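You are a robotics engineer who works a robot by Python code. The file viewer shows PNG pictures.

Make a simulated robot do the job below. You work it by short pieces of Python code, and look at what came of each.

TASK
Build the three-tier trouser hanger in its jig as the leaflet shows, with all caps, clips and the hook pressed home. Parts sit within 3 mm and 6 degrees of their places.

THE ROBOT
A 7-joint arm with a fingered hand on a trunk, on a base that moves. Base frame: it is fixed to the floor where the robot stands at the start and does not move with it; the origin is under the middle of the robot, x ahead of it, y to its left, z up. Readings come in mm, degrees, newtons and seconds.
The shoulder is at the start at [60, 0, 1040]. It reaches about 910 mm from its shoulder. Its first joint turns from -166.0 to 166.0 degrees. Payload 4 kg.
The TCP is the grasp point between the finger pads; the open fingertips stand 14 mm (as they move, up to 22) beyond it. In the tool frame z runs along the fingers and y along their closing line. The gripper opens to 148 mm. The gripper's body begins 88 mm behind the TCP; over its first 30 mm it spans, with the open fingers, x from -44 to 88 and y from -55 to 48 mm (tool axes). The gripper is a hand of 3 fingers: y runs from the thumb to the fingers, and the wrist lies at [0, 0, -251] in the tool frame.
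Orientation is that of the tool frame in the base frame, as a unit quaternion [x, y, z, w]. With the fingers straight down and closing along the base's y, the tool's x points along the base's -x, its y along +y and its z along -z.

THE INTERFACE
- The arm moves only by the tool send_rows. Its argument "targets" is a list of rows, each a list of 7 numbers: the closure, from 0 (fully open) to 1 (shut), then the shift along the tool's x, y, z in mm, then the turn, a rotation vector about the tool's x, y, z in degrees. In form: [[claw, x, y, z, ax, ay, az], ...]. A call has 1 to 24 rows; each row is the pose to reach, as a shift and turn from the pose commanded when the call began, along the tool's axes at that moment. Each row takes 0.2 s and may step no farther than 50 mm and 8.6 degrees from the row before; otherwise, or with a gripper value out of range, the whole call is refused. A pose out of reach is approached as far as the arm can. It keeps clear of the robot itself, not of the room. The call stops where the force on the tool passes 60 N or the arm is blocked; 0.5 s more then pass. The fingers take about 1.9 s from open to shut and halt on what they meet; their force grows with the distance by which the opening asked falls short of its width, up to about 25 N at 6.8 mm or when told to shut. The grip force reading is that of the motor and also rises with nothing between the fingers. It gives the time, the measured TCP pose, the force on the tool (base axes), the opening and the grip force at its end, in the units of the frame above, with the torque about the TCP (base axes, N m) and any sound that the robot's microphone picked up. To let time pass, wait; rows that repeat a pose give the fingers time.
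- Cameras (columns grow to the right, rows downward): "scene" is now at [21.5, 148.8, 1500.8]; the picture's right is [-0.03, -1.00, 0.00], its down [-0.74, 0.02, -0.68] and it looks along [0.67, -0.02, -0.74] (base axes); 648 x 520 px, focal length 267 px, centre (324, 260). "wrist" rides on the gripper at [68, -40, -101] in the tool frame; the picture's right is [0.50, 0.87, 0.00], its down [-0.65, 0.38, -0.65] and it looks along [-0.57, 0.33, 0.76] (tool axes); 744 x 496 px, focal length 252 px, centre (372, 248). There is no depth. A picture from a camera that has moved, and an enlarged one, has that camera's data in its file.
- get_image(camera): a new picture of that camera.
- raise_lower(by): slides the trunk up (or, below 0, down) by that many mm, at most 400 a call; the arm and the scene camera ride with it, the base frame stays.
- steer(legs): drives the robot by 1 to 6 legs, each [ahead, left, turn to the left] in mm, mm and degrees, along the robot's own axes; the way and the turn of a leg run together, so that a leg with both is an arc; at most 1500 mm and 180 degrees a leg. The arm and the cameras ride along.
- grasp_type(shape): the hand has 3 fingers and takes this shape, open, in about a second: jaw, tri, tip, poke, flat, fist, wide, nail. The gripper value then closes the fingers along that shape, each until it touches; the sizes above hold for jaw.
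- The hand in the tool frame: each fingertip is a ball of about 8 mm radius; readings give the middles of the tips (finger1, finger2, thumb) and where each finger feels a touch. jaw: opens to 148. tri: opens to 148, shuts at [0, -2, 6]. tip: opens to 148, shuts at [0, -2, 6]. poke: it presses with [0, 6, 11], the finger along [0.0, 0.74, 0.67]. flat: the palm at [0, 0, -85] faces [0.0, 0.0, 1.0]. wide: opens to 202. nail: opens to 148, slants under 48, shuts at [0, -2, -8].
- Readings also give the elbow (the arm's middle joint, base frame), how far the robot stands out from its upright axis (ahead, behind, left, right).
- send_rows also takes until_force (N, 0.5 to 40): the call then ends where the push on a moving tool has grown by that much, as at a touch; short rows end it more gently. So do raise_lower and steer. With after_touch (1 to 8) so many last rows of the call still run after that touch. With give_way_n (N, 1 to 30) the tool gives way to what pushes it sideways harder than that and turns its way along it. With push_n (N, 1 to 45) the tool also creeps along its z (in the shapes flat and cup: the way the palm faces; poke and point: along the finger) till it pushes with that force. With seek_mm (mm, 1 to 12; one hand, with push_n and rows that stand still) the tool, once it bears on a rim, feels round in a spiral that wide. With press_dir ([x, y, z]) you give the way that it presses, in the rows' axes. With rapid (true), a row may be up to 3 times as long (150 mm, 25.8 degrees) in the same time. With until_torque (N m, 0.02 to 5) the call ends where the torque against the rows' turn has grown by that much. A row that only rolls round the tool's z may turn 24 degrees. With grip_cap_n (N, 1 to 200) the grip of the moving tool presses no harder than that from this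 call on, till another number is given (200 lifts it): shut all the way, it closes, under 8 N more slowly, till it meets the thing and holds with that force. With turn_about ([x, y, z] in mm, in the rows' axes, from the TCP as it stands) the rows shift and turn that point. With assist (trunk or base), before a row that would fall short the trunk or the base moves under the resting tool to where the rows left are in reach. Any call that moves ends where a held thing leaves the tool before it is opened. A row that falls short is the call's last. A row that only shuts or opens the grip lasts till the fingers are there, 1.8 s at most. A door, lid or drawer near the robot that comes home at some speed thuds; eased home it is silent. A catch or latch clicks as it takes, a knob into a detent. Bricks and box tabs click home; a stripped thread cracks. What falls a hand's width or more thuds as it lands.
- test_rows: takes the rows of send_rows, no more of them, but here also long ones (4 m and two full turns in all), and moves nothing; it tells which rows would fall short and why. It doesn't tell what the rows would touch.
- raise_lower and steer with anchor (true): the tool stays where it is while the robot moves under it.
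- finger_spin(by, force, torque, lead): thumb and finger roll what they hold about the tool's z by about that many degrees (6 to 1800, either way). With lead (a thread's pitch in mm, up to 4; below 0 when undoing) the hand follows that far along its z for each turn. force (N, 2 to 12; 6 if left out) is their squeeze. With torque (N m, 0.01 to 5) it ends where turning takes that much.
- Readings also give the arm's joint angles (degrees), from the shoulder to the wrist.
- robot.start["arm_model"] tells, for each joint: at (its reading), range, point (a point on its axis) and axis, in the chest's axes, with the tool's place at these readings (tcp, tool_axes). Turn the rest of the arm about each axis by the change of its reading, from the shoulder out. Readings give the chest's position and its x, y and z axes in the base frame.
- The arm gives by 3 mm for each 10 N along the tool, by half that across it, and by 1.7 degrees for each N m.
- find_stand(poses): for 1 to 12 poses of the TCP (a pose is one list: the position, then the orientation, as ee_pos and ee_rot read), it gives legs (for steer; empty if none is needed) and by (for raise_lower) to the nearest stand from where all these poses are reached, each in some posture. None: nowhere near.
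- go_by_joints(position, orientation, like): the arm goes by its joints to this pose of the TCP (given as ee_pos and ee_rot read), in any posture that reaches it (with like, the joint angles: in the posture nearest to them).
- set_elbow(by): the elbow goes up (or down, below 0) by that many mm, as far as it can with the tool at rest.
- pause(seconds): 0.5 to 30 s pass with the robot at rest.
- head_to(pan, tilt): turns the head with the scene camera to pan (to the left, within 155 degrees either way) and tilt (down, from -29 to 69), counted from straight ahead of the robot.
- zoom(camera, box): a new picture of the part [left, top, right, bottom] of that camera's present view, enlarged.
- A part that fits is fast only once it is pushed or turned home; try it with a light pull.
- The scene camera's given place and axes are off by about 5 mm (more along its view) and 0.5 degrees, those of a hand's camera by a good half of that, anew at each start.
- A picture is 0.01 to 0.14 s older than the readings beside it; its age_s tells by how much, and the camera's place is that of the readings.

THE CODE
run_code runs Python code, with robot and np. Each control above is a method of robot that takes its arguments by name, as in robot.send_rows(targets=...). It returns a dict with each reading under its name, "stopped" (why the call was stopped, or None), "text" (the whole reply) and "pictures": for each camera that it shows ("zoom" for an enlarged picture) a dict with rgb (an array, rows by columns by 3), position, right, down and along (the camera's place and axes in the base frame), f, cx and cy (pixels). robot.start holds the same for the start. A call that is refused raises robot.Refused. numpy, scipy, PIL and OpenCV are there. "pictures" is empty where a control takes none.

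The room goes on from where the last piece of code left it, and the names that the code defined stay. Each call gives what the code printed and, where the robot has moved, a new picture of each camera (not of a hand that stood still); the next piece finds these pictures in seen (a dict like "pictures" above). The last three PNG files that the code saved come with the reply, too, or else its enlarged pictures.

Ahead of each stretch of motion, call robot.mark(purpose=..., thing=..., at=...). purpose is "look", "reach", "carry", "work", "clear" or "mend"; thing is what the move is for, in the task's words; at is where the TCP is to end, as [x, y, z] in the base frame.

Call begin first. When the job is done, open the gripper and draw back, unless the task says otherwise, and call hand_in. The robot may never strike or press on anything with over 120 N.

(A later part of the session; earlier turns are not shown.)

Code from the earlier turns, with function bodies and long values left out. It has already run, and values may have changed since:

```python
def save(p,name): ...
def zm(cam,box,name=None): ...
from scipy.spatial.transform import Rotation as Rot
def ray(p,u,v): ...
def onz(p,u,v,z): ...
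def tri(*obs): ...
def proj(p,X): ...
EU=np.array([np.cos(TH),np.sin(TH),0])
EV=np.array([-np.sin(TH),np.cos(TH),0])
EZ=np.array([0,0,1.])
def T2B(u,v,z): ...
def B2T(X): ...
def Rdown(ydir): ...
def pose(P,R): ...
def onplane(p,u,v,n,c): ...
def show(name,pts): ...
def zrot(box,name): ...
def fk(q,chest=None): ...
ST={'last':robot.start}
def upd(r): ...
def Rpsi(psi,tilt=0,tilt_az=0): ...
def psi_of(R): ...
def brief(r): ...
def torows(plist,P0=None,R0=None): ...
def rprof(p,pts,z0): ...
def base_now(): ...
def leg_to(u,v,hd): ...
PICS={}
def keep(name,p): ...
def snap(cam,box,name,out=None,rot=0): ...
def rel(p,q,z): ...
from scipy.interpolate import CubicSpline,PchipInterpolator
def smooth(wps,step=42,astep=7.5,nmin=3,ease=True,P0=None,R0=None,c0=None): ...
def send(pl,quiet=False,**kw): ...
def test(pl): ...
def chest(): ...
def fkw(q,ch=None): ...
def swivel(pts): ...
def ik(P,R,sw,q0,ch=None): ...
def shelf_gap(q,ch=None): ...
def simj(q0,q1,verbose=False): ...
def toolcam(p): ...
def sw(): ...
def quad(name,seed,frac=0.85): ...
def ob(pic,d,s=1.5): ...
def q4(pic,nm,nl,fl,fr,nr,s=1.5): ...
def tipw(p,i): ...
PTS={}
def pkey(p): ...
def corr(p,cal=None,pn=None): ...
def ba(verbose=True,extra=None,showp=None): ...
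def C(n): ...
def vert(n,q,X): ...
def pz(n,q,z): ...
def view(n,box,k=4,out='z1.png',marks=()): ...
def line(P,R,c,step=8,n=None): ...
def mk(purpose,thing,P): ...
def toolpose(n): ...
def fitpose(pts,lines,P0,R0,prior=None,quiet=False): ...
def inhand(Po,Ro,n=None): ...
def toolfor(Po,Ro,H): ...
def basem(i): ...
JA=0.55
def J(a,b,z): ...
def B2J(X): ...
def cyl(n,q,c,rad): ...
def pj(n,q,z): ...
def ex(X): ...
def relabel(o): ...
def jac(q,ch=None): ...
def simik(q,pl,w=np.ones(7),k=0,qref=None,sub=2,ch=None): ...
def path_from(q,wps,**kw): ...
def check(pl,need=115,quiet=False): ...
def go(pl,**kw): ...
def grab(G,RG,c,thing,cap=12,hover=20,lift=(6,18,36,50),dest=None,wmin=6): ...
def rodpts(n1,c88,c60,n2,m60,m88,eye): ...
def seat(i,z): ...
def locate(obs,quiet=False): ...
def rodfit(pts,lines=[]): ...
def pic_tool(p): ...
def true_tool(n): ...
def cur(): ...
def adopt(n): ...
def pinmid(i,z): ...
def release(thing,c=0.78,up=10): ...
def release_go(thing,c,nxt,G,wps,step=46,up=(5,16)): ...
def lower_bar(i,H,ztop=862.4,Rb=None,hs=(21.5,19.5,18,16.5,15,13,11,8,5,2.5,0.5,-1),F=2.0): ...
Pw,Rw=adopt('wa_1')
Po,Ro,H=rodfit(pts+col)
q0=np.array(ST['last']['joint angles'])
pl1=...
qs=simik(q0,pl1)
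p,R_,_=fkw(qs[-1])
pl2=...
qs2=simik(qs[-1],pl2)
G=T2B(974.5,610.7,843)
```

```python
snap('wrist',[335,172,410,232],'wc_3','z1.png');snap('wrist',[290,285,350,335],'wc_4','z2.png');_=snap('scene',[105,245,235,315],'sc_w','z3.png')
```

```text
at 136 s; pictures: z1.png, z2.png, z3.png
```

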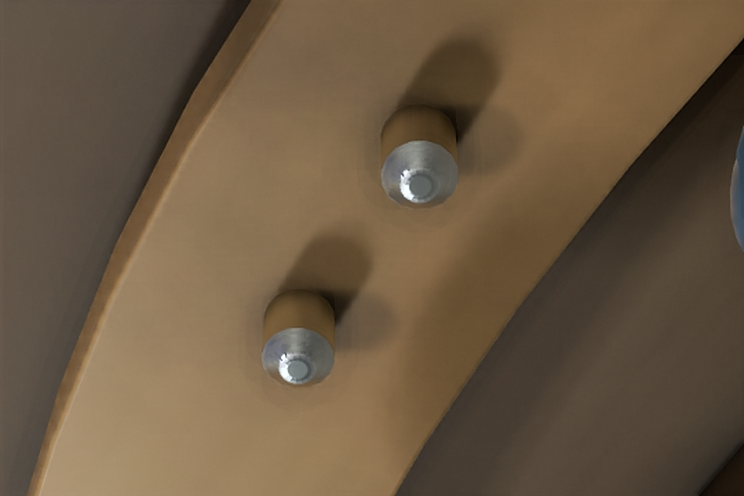

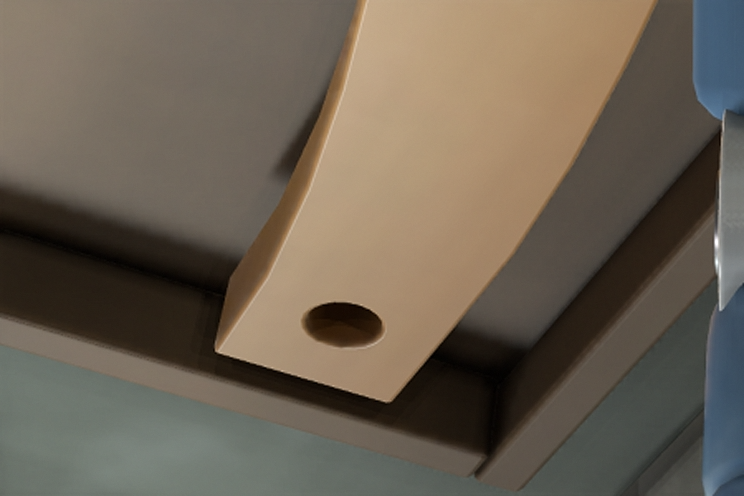

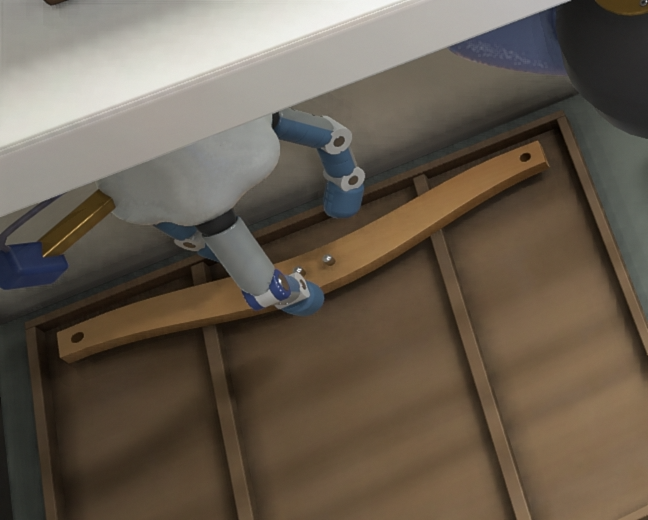

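```python
adopt('wc_1')
for z in (839.5,840.5,841.5):
    b1,b2,h=pz('wc_3',(418,137),z),pz('wc_3',(299,318),z),pz('wc_4',(343,325),z)
    print(z,b1,b2,h,'half span',(b1[1]+b2[1])/2-h[1])
print('scene holes',pz('sc_w',(77,337),840.5),pz('sc_w',(525,157),840.5))
```

```text
839.5 [968.3 621.1 839.5] [968.4 603.1 839.5] [988.8 474.8 839.5] half span 137.31632807394908
840.5 [968.  621.5 840.5] [968.1 603.7 840.5] [988.3 476.3 840.5] half span 136.32317275796197
841.5 [967.7 622.  841.5] [967.8 604.3 841.5] [987.9 477.8 841.5] half span 135.33001744197497
scene holes [986.5 749.1 840.5] [987.6 473.7 840.5]
at 136 s; pictures: none, as the robot has not moved
```

```python
zW=838.8
b1,b2,h=[onz(C(n),*q,zW) for n,q in (('wc_3',(418,137)),('wc_3',(299,318)),('wc_4',(343,325)))]
RW=Rpsi(0.23);OW=h+RW[:,0]*138.1
def wm(X): return RW.T@(X-OW)
print(B2T(OW),wm(b1),wm(b2),vert('wc_3',(419,186),b1),vert('wc_3',(297,370),b2))
WM={'h':np.array([-138.1,0,0.]),'ca':wm(onz(C('wc_4'),216,351,zW)),'cb':wm(onz(C('wc_4'),391,403,zW))}
zt_=(vert('wc_3',(419,186),b1)[0]+vert('wc_3',(297,370),b2)[0])/2
for k,q,qb in (('t1',(419,186),b1),('t2',(297,370),b2)): WM[k]=wm(onz(C('wc_3'),*q,zt_));WM['b'+k[1]]=wm(qb)
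EDGE=np.array([wm(onz(C('wc_1'),*q,zW)) for q in [(709,0),(640,81),(540,188),(443,283),(340,381),(270,460)]])
print(WM,EDGE)
print('centre edges',wm(onz(C('wc_3'),165,190,zW)),wm(onz(C('wc_3'),540,283,zW)))
G=OW+RW@np.array([0,-20+9.0,0]);G[2]=842.6;print(B2T(G))
r=grab(G,RW,0.62,'top bar',cap=14,dest=J(97.8+11,0,865))
_=robot.get_image(camera='wrist')
snap('wrist',[330,0,560,210],'wd_1','z1.png');_=snap('wrist',[325,175,415,250],'wd_3','z2.png');_=snap('wrist',[260,290,360,380],'wd_4','z3.png')
```

```text
[988.5 611.8 838.8] [  9. -20.   0.] [ -9. -20.   0.] (np.float64(846.0), 0.1) (np.float64(846.0), 0.0)
{'h': array([-138.1,    0. ,    0. ]), 'ca': array([-148.5,   -9.1,    0. ]), 'cb': array([-148.6,    9.4,    0. ]), 't1': array([  9. , -20. ,  -7.2]), 'b1': array([  9., -20.,   0.]), 't2': array([ -9.1, -19.9,  -7.2]), 'b2': array([ -9., -20.,   0.])} [[120.7   9.3   0. ]
 [108.5   8.9   0. ]
 [ 88.7   6.7   0. ]
 [ 66.7   2.8   0. ]
 [ 38.6  -2.7   0. ]
 [ 12.8  -5.1   0. ]]
centre edges [ -4.2 -34.1   0. ] [ 3.1 -5.3  0. ]
[977.5 611.8 842.6]
t 138.2 stop: None | uvz [978.  611.7 843.1] psi 0.4 zax [ 0.2 -0.1] | F [-0.1  0.3  0.1] Tq [-0.03, -0.01, 0.01] w 55.6 g 0.1
   q [-14.1, 90.3, 79.0, 42.5, -82.2, 82.3, 55.7] elbow [ 764.6  364.1 1131. ] chest [ 388.1  249.9 1142.1] tips [[31.1, 18.0, 5.3], [-30.9, 18.0, 5.2], [0.3, -35.9, 5.8]]
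   > joints allow a turn about the tool's z of: [110.0, -220.0]
   > stops so far: 1
t 139.5 stop: None | uvz [978.  611.7 843.1] psi 0.4 zax [ 0.2 -0.1] | F [0.6 0.2 0.2] Tq [-0.0, 0.03, -0.03] w 40.6 g 13.9
   q [-14.0, 90.3, 79.0, 42.6, -82.3, 82.3, 55.8] elbow [ 764.6  364.1 1131. ] chest [ 388.1  249.9 1142.1] tips [[15.5, 14.1, 3.4], [-16.4, 14.3, 3.0], [-0.4, -29.7, 6.2]]
   > mean force: [0.1, -0.1, 0.31]
   > touch: [[15.2, 7.5, 2.8], [-15.4, 8.1, 2.8], [0.0, -25.3, 5.6]]
   > joints allow a turn about the tool's z of: [110.0, -220.0]
   > stops so far: 1
t 140.8 stop: None | uvz [976.9 611.5 893.7] psi 0.2 zax [ 0.4 -0.1] | F [-0.5 -0.1 -0.7] Tq [-0.01, 0.0, 0.0] w 38.1 g 13.9
   q [-13.8, 85.5, 79.2, 43.4, -79.3, 85.8, 56.0] elbow [ 766.8  364.  1162.6] chest [ 388.1  249.9 1142.1] tips [[13.2, 11.5, 2.9], [-12.3, 12.5, 2.9], [-0.1, -31.2, 5.9]]
   > touch: [[13.0, 6.8, 2.8], [-14.0, 6.3, 3.2], [0.4, -25.7, 5.4]]
   > joints allow a turn about the tool's z of: [110.0, -220.0]
   > stops so far: 1
at 141 s; pictures: scene, wrist, z1.png, z2.png, z3.png
```

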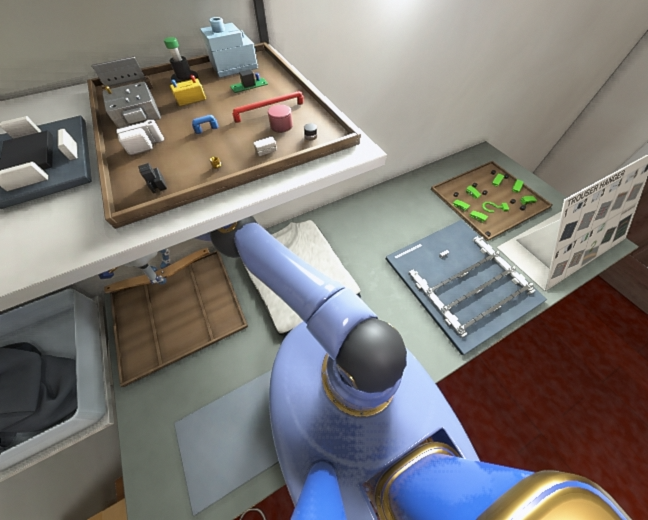

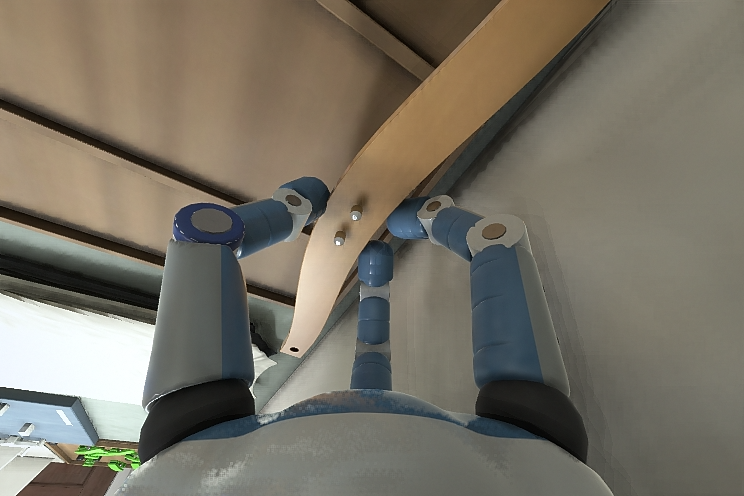

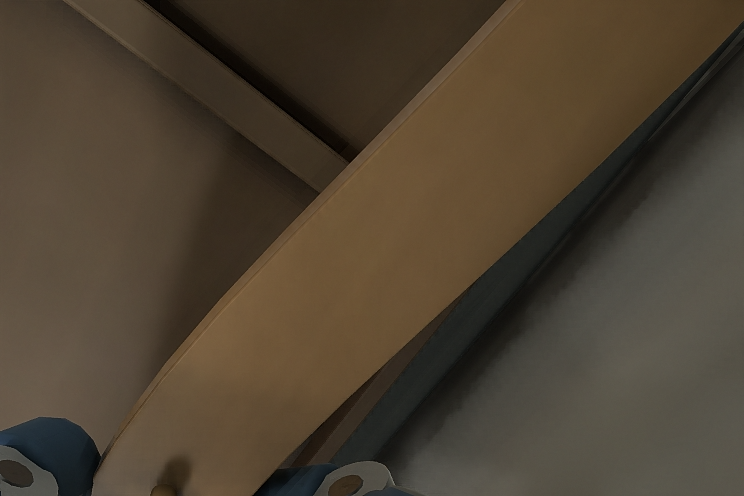

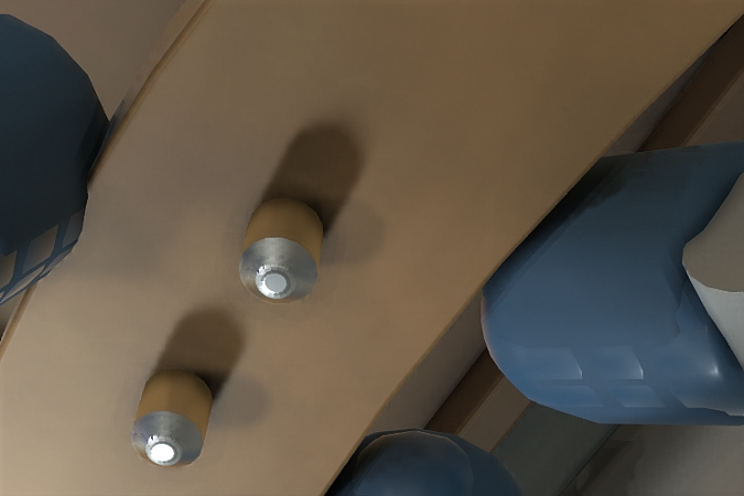

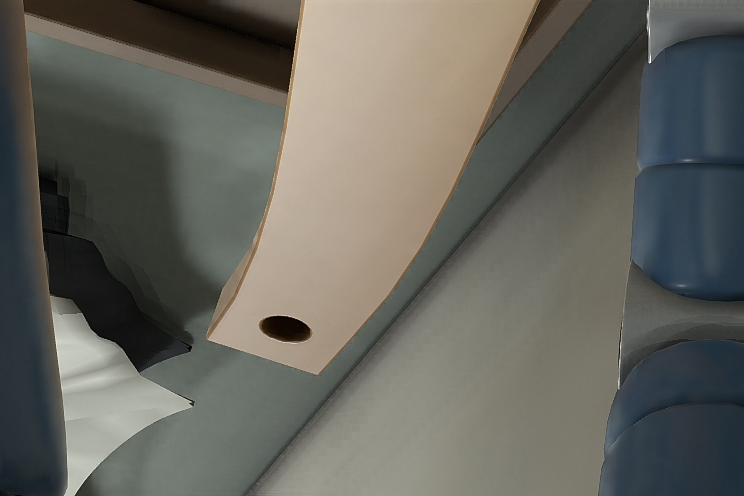

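```python
ES=CubicSpline(np.r_[EDGE[::-1,0],148.5],np.r_[EDGE[::-1,1],9.3])
def woodfit(pts,edges,prior=[20,20,20,20,20,20]):
    Po,Ro=fitpose(pts,[],Pw+Rw@[0,11,3],Rw,prior=prior,quiet=True)
    for it in range(2):
        lines=[]
        for n,u,v in edges:
            X=onplane(C(n),u,v,Ro[:,2],Po@Ro[:,2]);x=float((Ro.T@(X-Po))[0]);lines.append((n,(x-2,float(ES(x-2)),0),(x+2,float(ES(x+2)),0),u,v,3))
        Po,Ro=fitpose(pts,lines,Po,Ro,prior=prior,quiet=it==0)
    t=Rw.T@(Po-Pw);Q=Rw.T@Ro
    print('in hand',t,Rot.from_matrix(Q).as_rotvec(degrees=True));print('holes',B2J(Po+Ro@[138.1,0,0]),B2J(Po+Ro@[-138.1,0,0]));return Po,Ro,(t,Q)
def woodpts(n3,t1,t2,b1,b2,n4,h,ca,cb):
    o=[(n3,WM['t1'],*t1,2),(n3,WM['t2'],*t2,2),(n3,WM['b1'],*b1,4),(n3,WM['b2'],*b2,4),(n4,WM['h'],*h,2)]
    if ca: o.append((n4,WM['ca'],*ca,2))
    if cb: o.append((n4,WM['cb'],*cb,2))
    return o
Pw,Rw=true_tool('wd_1')
Po,Ro,H=woodfit(woodpts('wd_3',(275,283),(163,453),(285,235),(176,403),'wd_4',(286,328),(207,338),(319,375)),[('wd_1',742,24),('wd_1',600,165),('wd_1',465,290),('wd_1',380,370),('wd_1',270,476)])
Rwood=Rpsi(JA-180+0.1)
Pt,Rt=toolfor(pinmid(3,888),Rwood,H);print(B2T(Pt),psi_of(Rt),B2T(Rt[:,2])*57.3)
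pl=smooth([(1,T2B(900,440,905),Rpsi(-15)),(1,T2B(850,220,907),Rpsi(-70)),(1,T2B(780,-40,907),Rpsi(-130)),(1,Pt+EU*25+EV*35+EZ*10,Rpsi(-170)),(1,Pt,Rt)],step=46,astep=7.5)
check(pl);print(robot.test_rows(targets=torows(pl[1::2]+pl[-1:]))['text'])
```

```text
fit [ 0. -0. -0.  0.  0. -0.] sd [0.9 0.3 1.1 0.7 0.3 0.1] res [-0.5  0.7  0.3  0.1  0.1 -0.8  0.4 -1.4 -0.3  0.2  0.   0.2  0.2 -0.2
  0.4 -0.5 -0.8  0.3  0.4  0.  -0.  -0.   0.   0.  -0. ]
in hand [-0.8  8.7  3.1] [-3.9  0.1  0.6]
holes [471.6 962.4 892. ] [467.1 686.3 891.5]
[ 631.2 -217.2  891.7] -178.7633268209757 [  3.9   0.2 -57.2]
rows 29 min gap 134 end swivel -63 end q [114.   70.5  70.7  96.2 -69.5  66.3 153.4] margins [50.  33.9 66.1 28.  84.8 30.4 18.6] OK
every row is in reach
fingertips at the last pose, as now bent (base frame): [[657.0, -89.0, 886.0], [651.0, -64.0, 886.0], [696.0, -66.0, 886.0]]
at 141 s; pictures: scene, wrist
```

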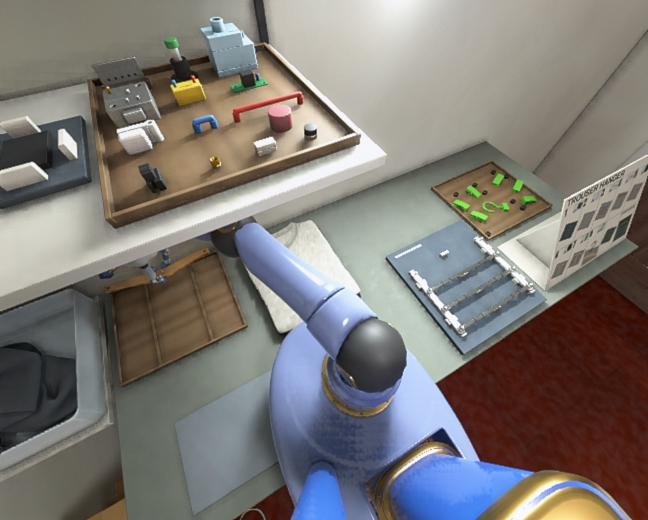

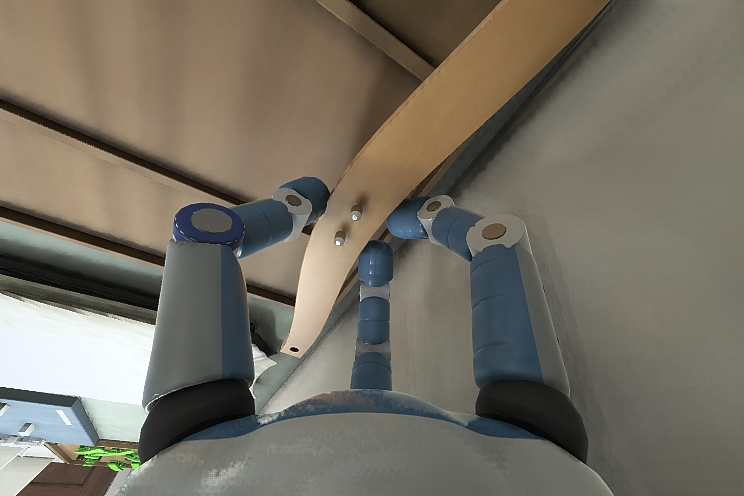

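```python
E=np.array([[B2T(P+R@(H[0]+H[1]@np.array([s,y,10]))) for s in (-149,149) for y in (-9,9)] for c_,P,R in pl]).reshape(-1,3)
print('max u',E[:,0].max(),'min dist to chest axis',np.hypot(E[:,0]-449,E[:,1]-250).min(),'min v',E[:,1].min(),'min z',E[:,2].min())
assert E[:,0].max()<1025 and np.hypot(E[:,0]-449,E[:,1]-250).min()>215 and E[:,1].min()>-385
mk('carry','top bar',Pt-EZ*25)
r=go(pl)
_=robot.get_image(camera='wrist')
snap('wrist',[330,0,560,210],'we_1','z1.png');_=snap('wrist',[325,175,415,250],'we_3','z2.png');_=snap('wrist',[260,290,360,380],'we_4','z3.png')
```

```text
max u 997.3273502377455 min dist to chest axis 259.57416669159113 min v -365.6502278146867 min z 877.9999999999999
rows 29 min gap 134 end swivel -63 end q [114.   70.5  70.7  96.2 -69.5  66.3 153.4] margins [50.  33.9 66.1 28.  84.8 30.4 18.6] OK
t 147.6 stop: None | uvz [ 630.8 -216.   889.2] psi -178.8 zax [4.2 0.1] | F [ 0.2 -0.6 -0.6] Tq [-0.01, -0.01, -0.01] w 38.8 g 14.3
   q [115.6, 74.3, 74.7, 96.7, -73.7, 69.7, 155.0] elbow [ 341.   -59.1 1221.8] chest [ 388.2  249.3 1140.4] tips [[13.8, 11.2, 2.7], [-14.3, 11.1, 3.5], [0.3, -32.4, 6.5]]
   > touch: [[13.8, 6.0, 3.0], [-13.8, 5.9, 3.1], [-0.8, -26.8, 6.7]]
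   > joints allow a turn about the tool's z of: [110.0, -330.0]
   > stops so far: 1
   swivel -68 shelf gap 264
at 148 s; pictures: scene, wrist, z1.png, z2.png, z3.png
```

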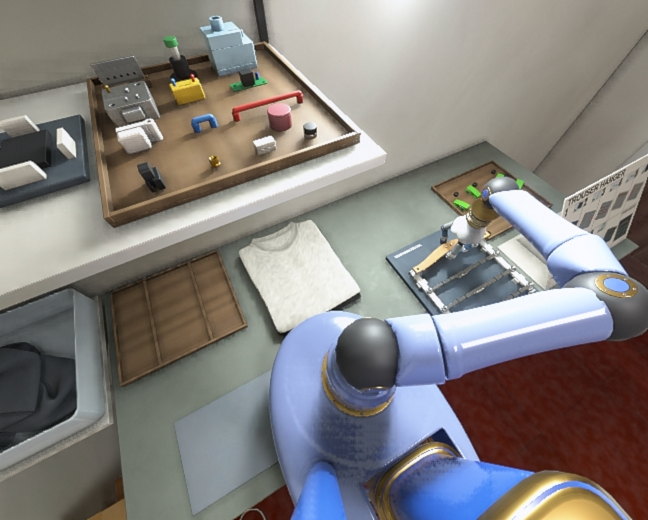

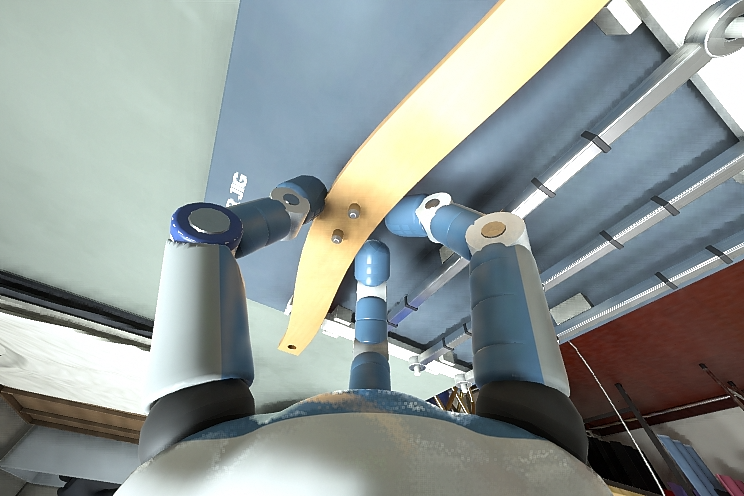

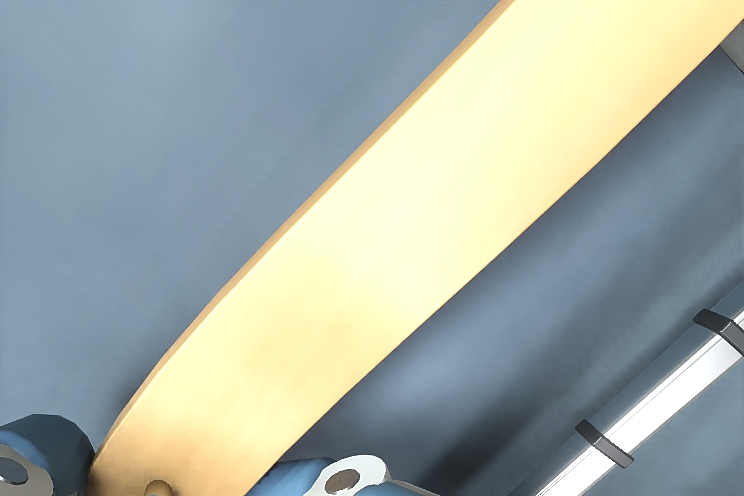

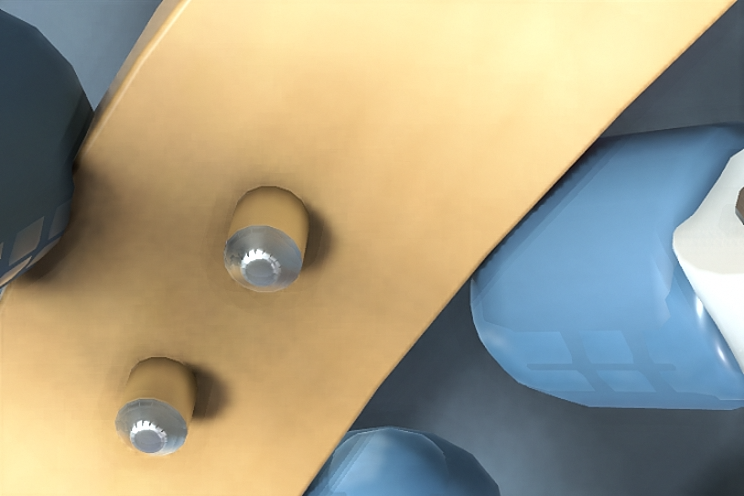

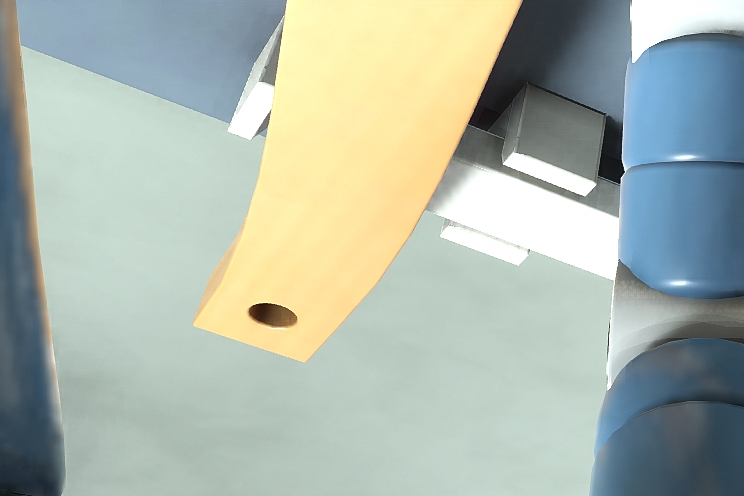

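```python
snap('wrist',[590,0,744,100],'we_5','z1.png');snap('wrist',[385,335,490,405],'we_6','z2.png');_=snap('scene',[400,215,510,303],'se','z3.png')
for k in ('R2','df_fl'): print(k,proj(C('we_5'),PTS[k]))
for k in ('L2','L1'): print(k,proj(C('we_6'),PTS[k]))
for k in ('cf_fr','cf_nr','cf_fl','sf_fl','sf_fr'): print(k,proj(C('we_4'),PTS[k]))
for k in ('L2','R2','L3','R3','cf_fl','sf_fl'): print(k,proj(C('se'),PTS[k]))
```

```text
R2 [810.2 134.1]
df_fl [73.8 31.3]
L2 [-149.1  144.3]
L1 [237.  281.4]
cf_fr [516.4 151.1]
cf_nr [600.8 183.7]
cf_fl [444.2 235.6]
sf_fl [232.  131.4]
sf_fr [262.8  82.4]
L2 [184.  435.6]
R2 [578.  217.4]
L3 [100.5 336.7]
R3 [486.8 132.8]
cf_fl [ 97.2 402.4]
sf_fl [ 56.6 333.2]
at 148 s; pictures: z1.png, z2.png, z3.png
```

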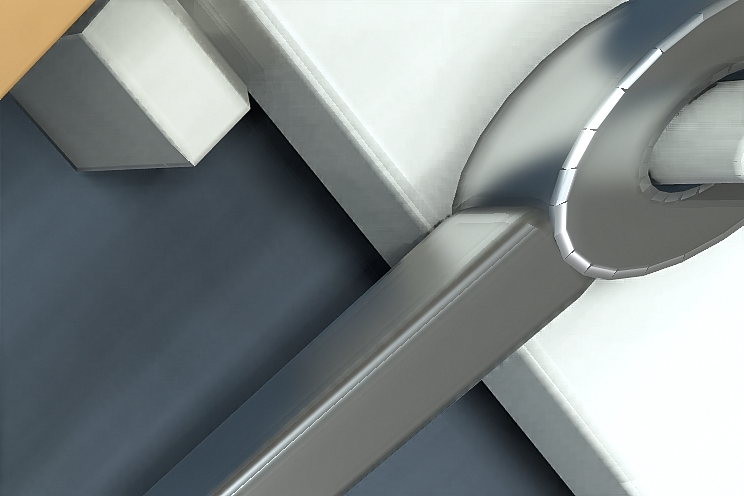

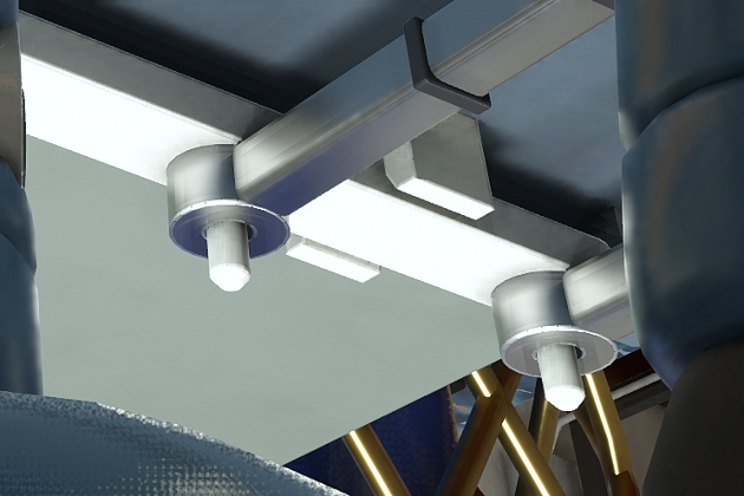

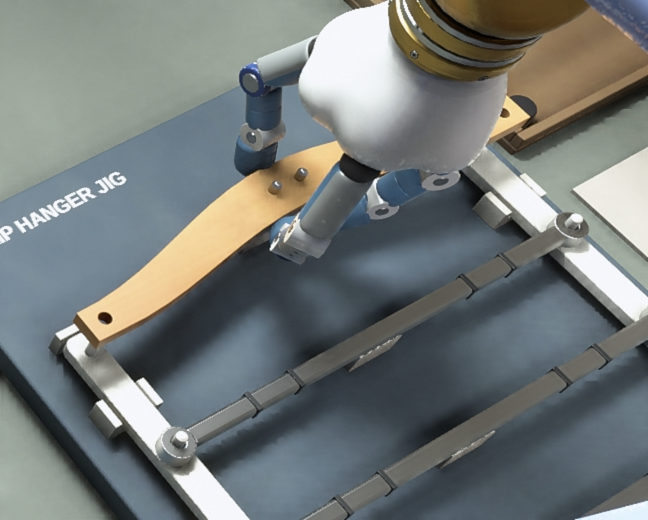

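```python
PTS['df_nl']=J(57.7,-122.9,851.2)
locate([('we_5','df_fl',82,33,4),('we_5','df_nl',193,166,4),('we_6','L1',230,286,3),('we_6','L0',567,406,4),('we_4','cf_fr',514,151,2),('we_4','cf_nr',597,183,2),('we_4','cf_fl',440,237,2),('we_4','sf_fl',228,132,2),('we_4','sf_fr',259,83,3)])
locate([('se','L2',182,437,1.5),('se','R2',576,219,1.5),('se','cf_fl',96,403,2),('se','sf_fl',55,334,2)])
Pw,Rw=adopt('we_1')
pts=woodpts('we_3',(258,271),(146,440),(270,222),(161,390),'we_4',(273,315),(194,324),(305,362))+[('se',(-138.1,0,0),104,318,1.5),('se',(138.1,0,0),504,113,1.5)]
Po,Ro,H=woodfit(pts,[('we_1',744,18),('we_1',600,162),('we_1',465,286),('we_1',380,364),('we_1',270,468)])
print('L3 base',pj('se',(91,351),852.4),[B2J(PTS[k]) for k in ('L3','R3')])
```

```text
pose error [-0.19, 0.17, -0.41] [0.01, -0.04, 0.2] res [-0.4 -0.2  0.1  0.4  0.8 -0.6  0.1  0.1 -0.5  0.4  0.2  0.8  0.2 -0.4
 -0.1 -0.4 -0.  -0.3]
pose error [-0.03, -0.21, 0.18] [-0.05, 0.0, -0.0] res [ 0.2 -0.2  0.1 -0.2 -0.2  0.2 -0.   0.2]
fit [ 0. -0.  0.  0. -0.  0.] sd [0.3 0.1 0.4 0.6 0.1 0.1] res [-0.1  0.3  0.   0.6  0.2 -1.   0.2 -1.4 -0.5  0.1 -0.2  0.1  0.5 -0.2
  0.4  0.2 -2.2 -0.8 -0.7 -0.6 -0.6  0.2  0.4  0.  -0.   0.   0.  -0.
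  0. ]
in hand [0.1 7.  2.2] [-4.   0.8  1. ]
holes [  99.9 -139.2  887.9] [100.9 136.9 883.8]
L3 base [ 98.8 136.1 852.4] [array([ 97.9, 137.6, 869. ]), array([  98.8, -139. ,  868.9])]
at 148 s; pictures: none, as the robot has not moved
```

```python
Hd=(H[0],Rot.from_rotvec(Rot.from_matrix(H[1]).as_rotvec()*[2,1,1]).as_matrix())
r=lower_bar(3,Hd,Rb=Rpsi(JA-180+0.1),hs=(22,20,18.5,17,15.5,13.5,11,8,5,2.5,0.5,-1,-2.5),F=3.5)
snap('wrist',[260,290,360,380],'wf_4','z1.png');_=snap('scene',[400,215,510,303],'sf','z2.png')
```

```text
to [ 629.4 -216.3  865.1] from [ 631.5 -216.7  888.5]
t 151.0 stop: stopped in row 13: the force on the tool changed by as much as was asked; the commanded pose now lies on the row's line, as far along as the tool got | uvz [ 629.8 -216.   864.9] psi -178.4 zax [4.  1.1] | F [0.7 0.4 2.4] Tq [-0.03, -0.02, -0.01] w 38.8 g 13.9
   q [114.7, 77.3, 72.9, 95.3, -75.7, 69.0, 154.4] elbow [ 341.   -65.6 1202.6] chest [ 388.3  249.5 1144. ] tips [[13.8, 11.2, 2.7], [-14.3, 11.1, 3.5], [0.3, -32.4, 6.5]]
   > touch: [[14.3, 5.5, 2.7], [-13.4, 5.7, 3.1], [0.0, -28.5, 6.5]]
   > joints allow a turn about the tool's z of: [20.0, -320.0]
   > stops so far: 1
   > stopped in row 13: the force on the tool changed by as much as was asked; the commanded pose now lies on the row's line, as far along as the tool got
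top now [ 98.8  -0.3 862.3]
at 151 s; pictures: scene, wrist, z1.png, z2.png
```

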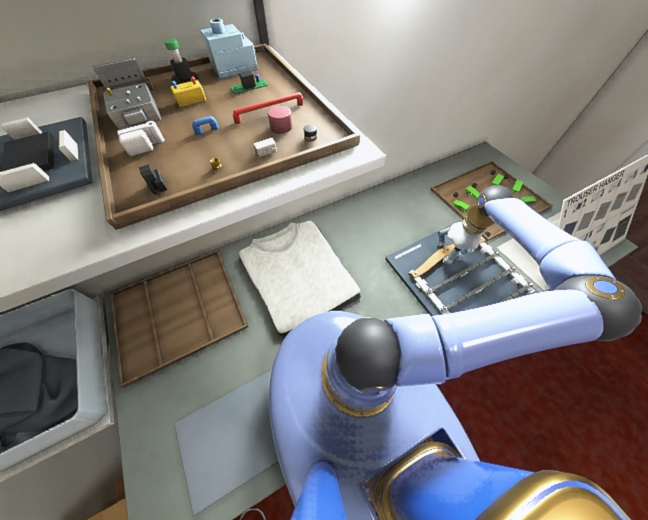

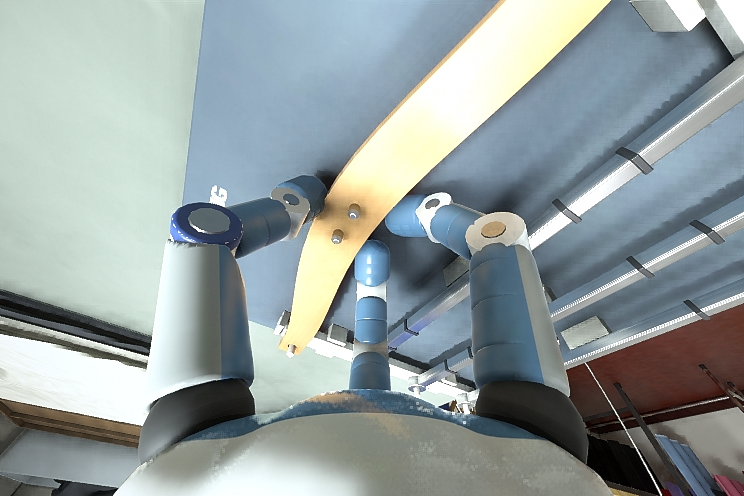

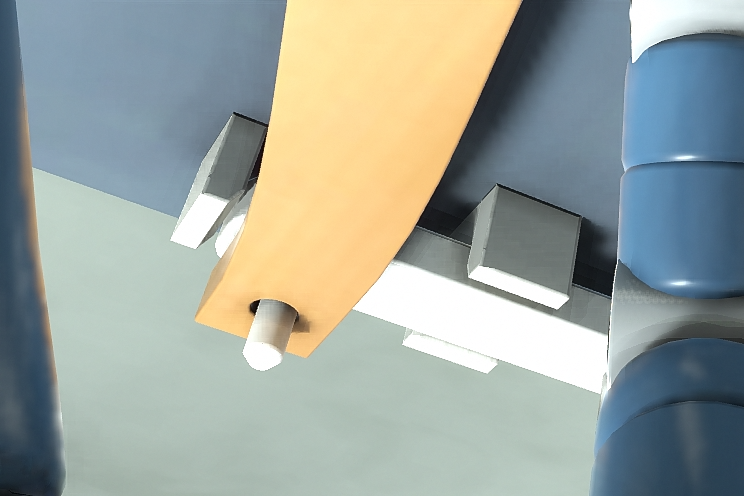

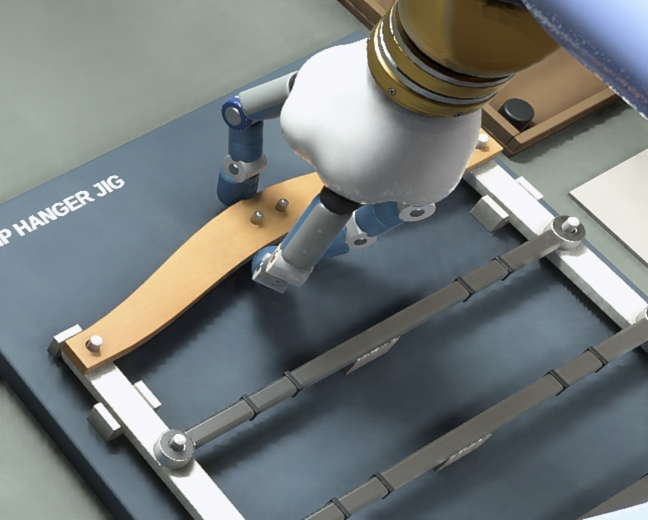

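```python
CAPS={k:onz(C('sY_tray2'),*q,836) for k,q in {'c1':(148,232),'c2':(237,186),'c3':(285,223),'c4':(326,126),'c5':(389,145),'c6':(420,265),'c7':(300,421),'c8':(468,296)}.items()}
CLIPS={k:onz(C('sY_tray2'),*q,843) for k,q in {'k1':(173,284),'k2':(257,336),'k3':(231,221),'k4':(349,163),'k5':(443,191),'k6':(496,257)}.items()}
for k,v in {**CAPS,**CLIPS}.items(): print(k,B2T(v),'dist %.0f'%np.hypot(*(B2T(v)[:2]-[242,-560])))
print('tray corners',[pz('sY_tray2',q,833) for q in [(27,203),(322,76),(610,287),(297,452)]])
print('white box',pz('wA_full',(113,252),0),pz('wQ_full' if 'wQ_full' in PICS else 'wU_full',(68,248),0))
r=release_go('top bar',0.62,'first cap',CAPS['c3'],[(0.62,T2B(660,-245,915),Rpsi(-120)),(0.68,T2B(700,-285,935),Rpsi(-10))],up=(5,18))
mk('look','floor on the way to the small parts',cur()[0])
r=upd(robot.head_to(pan=-115,tilt=50))
_=robot.get_image(camera='scene')
snap('scene',[0,0,648,520],'s_floor');snap('wrist',[0,0,744,496],'wg_full')
```

```text
c1 [ 843.1 -460.1  836. ] dist 609
c2 [ 849.4 -564.6  836. ] dist 607
c3 [ 798.1 -567.1  836. ] dist 556
c4 [ 869.2 -689.   836. ] dist 640
c5 [ 825.9 -718.1  836. ] dist 605
c6 [ 712.3 -626.9  836. ] dist 475
c7 [ 641.6 -421.4  836. ] dist 423
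c8 [ 670.7 -633.2  836. ] dist 435
k1 [ 785.8 -429.3  843. ] dist 559
k2 [ 714.7 -447.4  843. ] dist 486
k3 [ 816.7 -521.1  843. ] dist 576
k4 [ 821.6 -660.2  843. ] dist 588
k5 [ 760.3 -702.7  843. ] dist 538
k6 [ 687.1 -678.3  843. ] dist 461
tray corners [array([ 918.3, -398. ,  833. ]), array([ 922.1, -742.2,  833. ]), array([ 625.6, -745. ,  833. ]), array([ 622.7, -400.9,  833. ])]
white box [ -417.5 -1664.1     0. ] [ -426.1 -1686.4     0. ]
rows 28 min gap 251 end swivel -81 end q [ 97.1  81.9  84.8  66.3 -80.5  88.6 -21.4] margins [48.9 36.1 62.2 51.6 83.5 26.4 17.7] OK
rows 25 min gap 251 end swivel -81 end q [ 97.1  81.7  84.6  66.4 -80.3  88.4 -21.3] margins [49.3 36.3 62.4 52.2 83.7 26.6 21.7] OK
t 158.9 stop: None | uvz [ 698.5 -287.3  936. ] psi -10.0 zax [-0.1 -0.5] | F [ 0.3  0.8 -0.2] Tq [-0.01, -0.03, 0.0] w 47.6 g 0.1
   q [97.1, 81.2, 83.6, 66.5, -79.7, 87.7, -21.2] elbow [ 442.1  -86.5 1194.9] chest [ 388.2  249.7 1143.3] tips [[27.9, 15.6, 5.5], [-27.8, 15.8, 5.7], [-0.5, -30.6, 5.7]]
   > joints allow a turn about the tool's z of: [200.0, -150.0]
   > stops so far: 1
   swivel -80 shelf gap 251
at 161 s; pictures: scene, wrist, 346_zoom.png, 347_zoom.png
```

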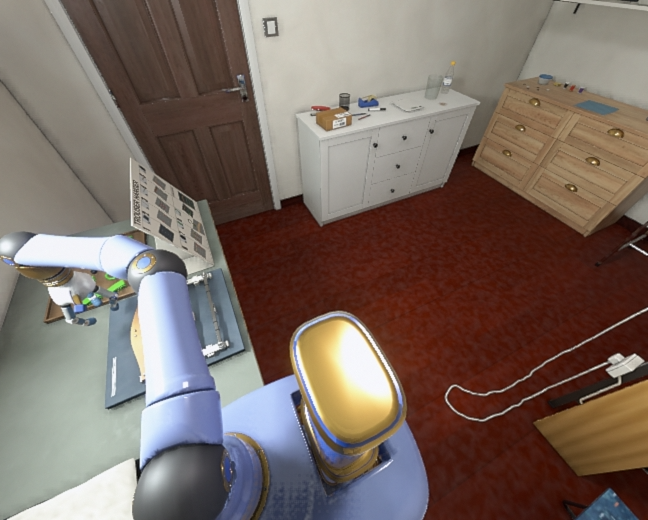

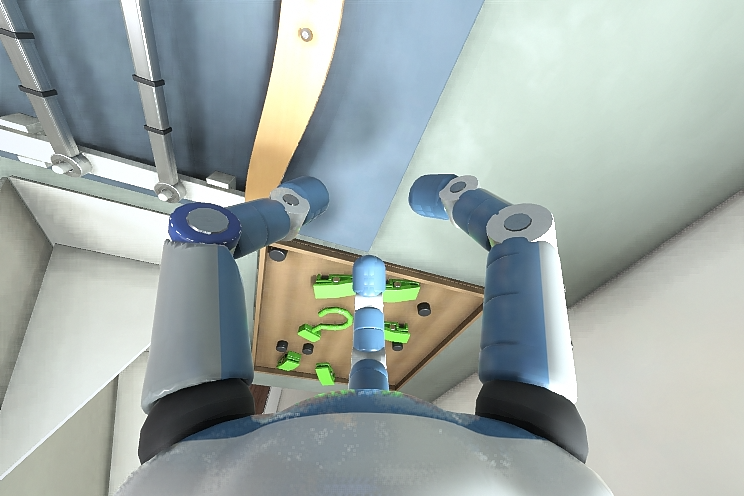

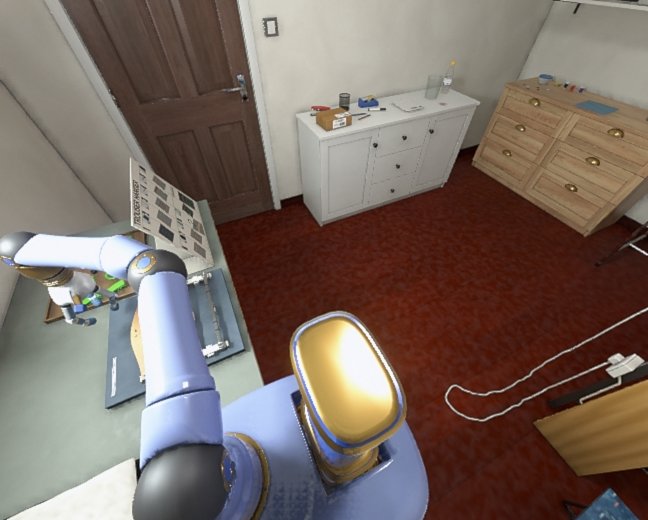

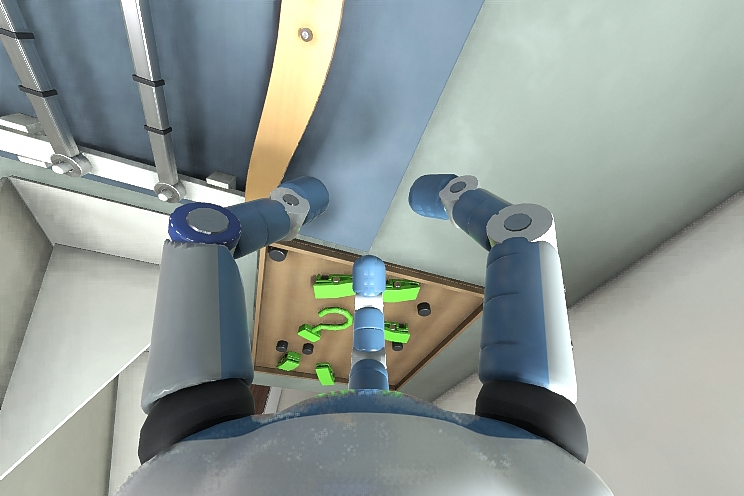

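```python
snap('wrist',[245,230,335,300],'wg_1','z1.png');snap('wrist',[255,255,445,395],'wg_2','z2.png');snap('wrist',[0,100,260,300],'wg_3','z3.png')
LA=np.array([396,820.]);LB=np.array([546,1084.])
def dleaf(X):
    x=B2T(X);p=np.array([x[0],x[2]]);t=np.clip((p-LA)@(LB-LA)/((LB-LA)@(LB-LA)),0,1)
    return float(np.hypot(np.linalg.norm(p-LA-t*(LB-LA)),max(0,x[1]+417,-842-x[1])))
def leaf_gap(q,ch=None):
    """smallest surface gap of the arm's links to the leaflet"""
    p,R,pts=fkw(q,ch);g=[]
    for A,B,ra,rb in ((pts[1],pts[3],70,76),(pts[3],pts[5],76,55),(pts[5],p-R[:,2]*90,52,50)):
        g.append(min(dleaf(A+(B-A)*t)-(ra+(rb-ra)*t) for t in np.linspace(0,1,14)))
    g.append(dleaf(p+R@np.array([72,-42,-103]))-28)
    g.append(min(dleaf(p+R@np.array([63*np.cos(a),63*np.sin(a),-42]))-13 for a in np.radians([30,150,270])))
    return np.array(g)
def chest_at(u,v,z=1152): return T2B(u,v,z),np.column_stack([EU,EV,EZ])
chB=chest_at(182,-560)
for nm,X,psi in [(k,CAPS[k]+EZ*4,0) for k in ('c4','c5','c8','c7','c1')]+[('R0',J(-97,-139,872),-90),('R1',J(-32,-139,872),-90),('R2',J(33,-139,872),-90),('L3',J(98,137,872),0),('L0',J(-97,137,872),0),('k0R',J(-110,-75,872),-90)]:
    for s_ in (0,-30):
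        q,e=ik(X,Rpsi(psi),s_,[0,50,0,80,0,60,0],chB);print(nm,s_,q,'err %.1f'%e,'leaf',leaf_gap(q,chB))
```

```text
c4 0 [ 11.6  75.2   0.   41.3  -0.   63.4 -11.6] err 0.0 leaf [ 38.9  45.  271.2 286.6 313. ]
c4 -30 [ 21.8  78.   30.6  41.3 -32.9  66.5  -0.3] err 0.0 leaf [ 29.5  32.6 271.3 286.6 313. ]
c5 0 [ 15.2  66.4   0.   60.   -0.   53.6 -15.1] err 0.0 leaf [ 83.9  78.4 227.9 248.5 275.4]
c5 -30 [ 30.3  70.5  31.9  60.  -35.8  58.3   2.3] err 0.0 leaf [ 73.5  59.5 227.9 248.5 275.4]
c8 0 [  9.7  44.6   0.  109.8  -0.   25.6  -9.7] err 0.0 leaf [173.4  50.7  72.8 113.5 140.4]
c8 -30 [ 40.1  52.7  38.5 109.8 -54.1  37.7  33.2] err 0.0 leaf [166.5  41.4  72.9 113.5 140.4]
c7 0 [-19.1  43.5   0.  112.5  -0.   24.   19.1] err 0.0 leaf [180.7  29.   43.8 106.5 115.1]
c7 -30 [ 12.2  51.9  39.  112.5 -55.9  36.7  64.1] err 0.0 leaf [150.9  31.1  43.9 106.5 115.1]
c1 0 [-9.4 67.3  0.  58.1 -0.  54.6  9.4] err 0.0 leaf [ 78.1  79.4 245.1 264.9 290.3]
c1 -30 [  5.2  71.2  31.7  58.1 -35.5  59.1  26.2] err 0.0 leaf [ 62.4  69.5 245.2 264.9 290.3]
R0 0 [-47.4  27.1   0.  143.3  -0.1   9.7 137.5] err 0.0 leaf [228.   80.3  23.3  75.3  28.1]
R0 -30 [-19.3  30.5  27.6 141.2 -40.   17.6 172. ] err 19.6 leaf [219.   68.   20.5  77.5  32.2]
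R1 0 [-39.   30.3   0.  134.   -0.   15.6 129.1] err 0.0 leaf [225.7  34.1  10.5  97.   17.7]
R1 -30 [ -4.4  37.2  37.4 132.5 -49.6  26.8 172. ] err 11.0 leaf [199.3  27.8   9.8 100.1  16.4]
R2 0 [-32.8  34.6   0.  123.3  -0.   22.1 122.9] err 0.0 leaf [213.8  18.6  11.2 136.2  43.2]
R2 -30 [  4.9  45.   44.8 123.2 -57.5  36.2 172. ] err 0.0 leaf [176.1  17.7  11.2 136.2  43.2]
L3 0 [-51.7  64.5   0.   57.8  -0.   57.7  51.8] err 0.0 leaf [147.8 154.9 294.7 390.4 321. ]
L3 -30 [-37.   68.4  32.5  57.8 -34.4  62.1  68. ] err 0.0 leaf [104.8 109.  294.7 390.4 321. ]
L0 0 [-69.   48.8   0.   91.2  -0.   40.1  69. ] err 0.0 leaf [228.  249.7 289.1 389.4 268.8]
L0 -30 [-43.8  55.6  37.3  91.2 -42.1  48.1  98.2] err 0.0 leaf [174.5 186.5 289.1 389.4 268.8]
k0R 0 [-57.   29.9   0.  135.1  -0.   14.9 147.1] err 0.0 leaf [228.  126.8  85.2 138.2  81.3]
k0R -30 [-33.2  32.8  23.9 133.5 -30.4  20.3 172. ] err 19.9 leaf [221.5 117.6  83.4 139.5  83.2]
at 161 s; pictures: z1.png, z2.png, z3.png
```

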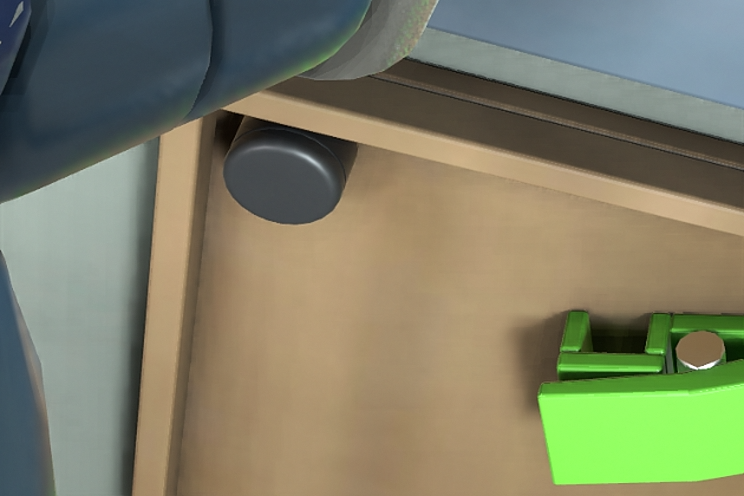

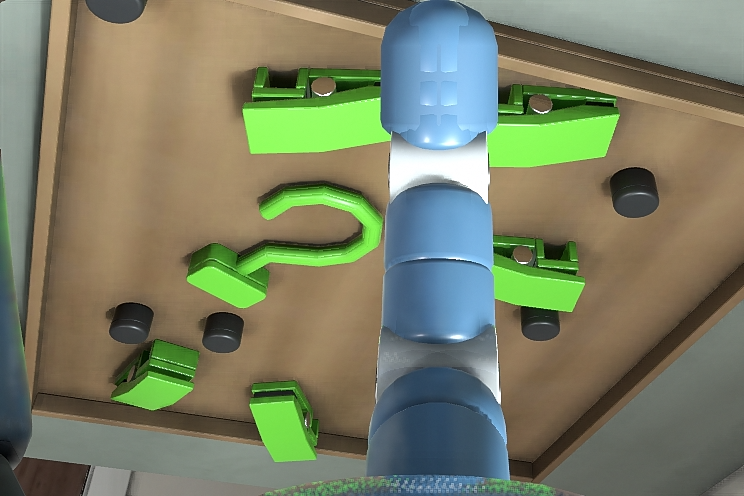

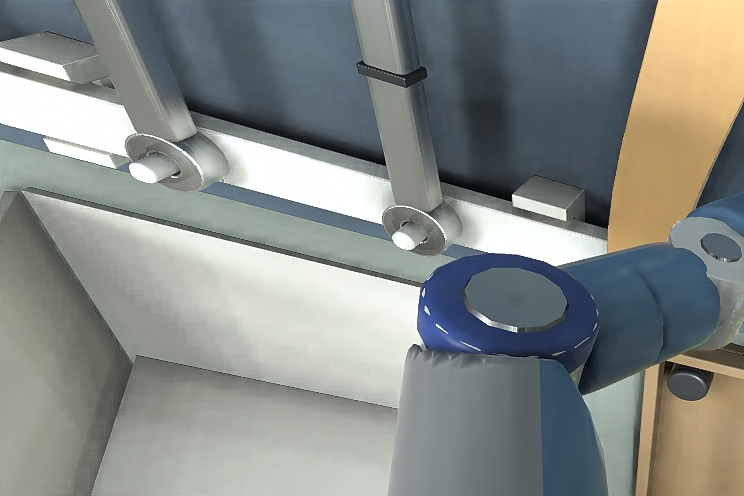

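```python
def sim_drive(q,pts,z=1152,step=25):
    P,R,_=fkw(q);c0=B2T(chest()[0])[:2];out=[]
    for p in pts:
        p=np.array(p,float);n=int(np.ceil(np.linalg.norm(p-c0)/step))
        for i in range(n):
            c=c0+(p-c0)*(i+1)/n;ch=chest_at(c[0],c[1],z)
            q=simik(q,[(0,P,R)],ch=ch,sub=1)[-1];q=simik(q,[(0,P,R)],ch=ch,sub=1)[-1]
            out.append((c,q,shelf_gap(q,ch),leaf_gap(q,ch).min(),swivel(fkw(q,ch)[2]),dleaf(T2B(c[0]+60,c[1],895))-170))
        c0=p
    return out
qn=np.array(ST['last']['joint angles']);P,R,_=fkw(qn)
for s_ in (-35,-15):
    q,e=ik(P,R,s_,qn);print(s_,'elbow',B2T(fkw(q)[2][3]),'now',B2T(fkw(qn)[2][3]))
    o=sim_drive(q,[(180,-60),(180,-580)])
    for k in o[::6]+o[-1:]: print('  ',k[0],k[1],'shelf %.0f leaf %.0f sw %.0f chest-leaf %.0f'%k[2:])
print(robot.find_stand(poses=[pose(CAPS['c4']+EZ*4,Rpsi(0)),pose(J(98,137,872),Rpsi(30)),pose(J(-97,-139,872),Rpsi(30)),pose(J(-97,137,872),Rpsi(30)),pose(CAPS['c8']+EZ*4,Rpsi(0))])['text'])
print(leg_to(180,-580,12.7))
```

```text
-35 elbow [ 495.5  -53.1 1287.6] now [ 442.6  -85.5 1191.1]
   [374.4 229. ] [ 84.8  58.8  41.1  71.1 -39.2  63.7 -30.4] shelf 206 leaf 151 sw -34 chest-leaf 476
   [291.1 105.1] [ 75.4  51.   41.9  88.3 -39.1  56.  -11.4] shelf 295 leaf 151 sw -31 chest-leaf 358
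   [207.8 -18.7] [ 60.2  48.9  42.1  92.7 -39.   54.    6.3] shelf 399 leaf 151 sw -30 chest-leaf 255
   [ 180. -159.] [ 46.2  45.   42.6 100.6 -38.9  50.3  24.4] shelf 459 leaf 150 sw -29 chest-leaf 141
   [ 180.  -307.6] [ 29.2  43.   42.9 104.6 -38.8  48.4  43.4] shelf 463 leaf 143 sw -28 chest-leaf 35
   [ 180.  -456.2] [  9.4  46.8  42.4  97.1 -38.8  52.1  59.3] shelf 463 leaf 133 sw -29 chest-leaf 3
   [ 180. -580.] [ -7.5  54.1  41.5  81.6 -38.8  59.3  67.6] shelf 463 leaf 119 sw -33 chest-leaf 3
-15 elbow [ 537.5  -31.6 1309.6] now [ 442.6  -85.5 1191.1]
   [374.4 229. ] [ 73.1  53.3  18.3  71.1 -17.5  58.1 -42.2] shelf 173 leaf 151 sw -15 chest-leaf 476
   [291.1 105.1] [ 60.9  44.7  18.7  88.4 -17.5  49.8 -25.6] shelf 262 leaf 151 sw -13 chest-leaf 358
   [207.8 -18.7] [ 45.   42.5  18.9  92.7 -17.6  47.8  -8.5] shelf 361 leaf 151 sw -13 chest-leaf 255
   [ 180. -159.] [ 29.8  38.5  19.3 100.6 -17.6  44.    8.7] shelf 429 leaf 151 sw -12 chest-leaf 141
   [ 180.  -307.6] [ 12.5  36.4  19.8 104.6 -17.8  42.2  27.3] shelf 461 leaf 151 sw -12 chest-leaf 35
   [ 180.  -456.2] [ -5.8  40.4  19.9  97.1 -18.2  46.   44.4] shelf 463 leaf 144 sw -13 chest-leaf 3
   [ 180. -580.] [-20.1  48.2  19.8  81.6 -18.5  53.6  55.1] shelf 463 leaf 127 sw -15 chest-leaf 3
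legs: [[-75.0, -675.0, 0.0], [0.0, 0.0, -15.0]]
by: -300.0
[-207.71401965464682, -829.787844500035, 0.07859137412798134]
at 161 s; pictures: scene, wrist
```

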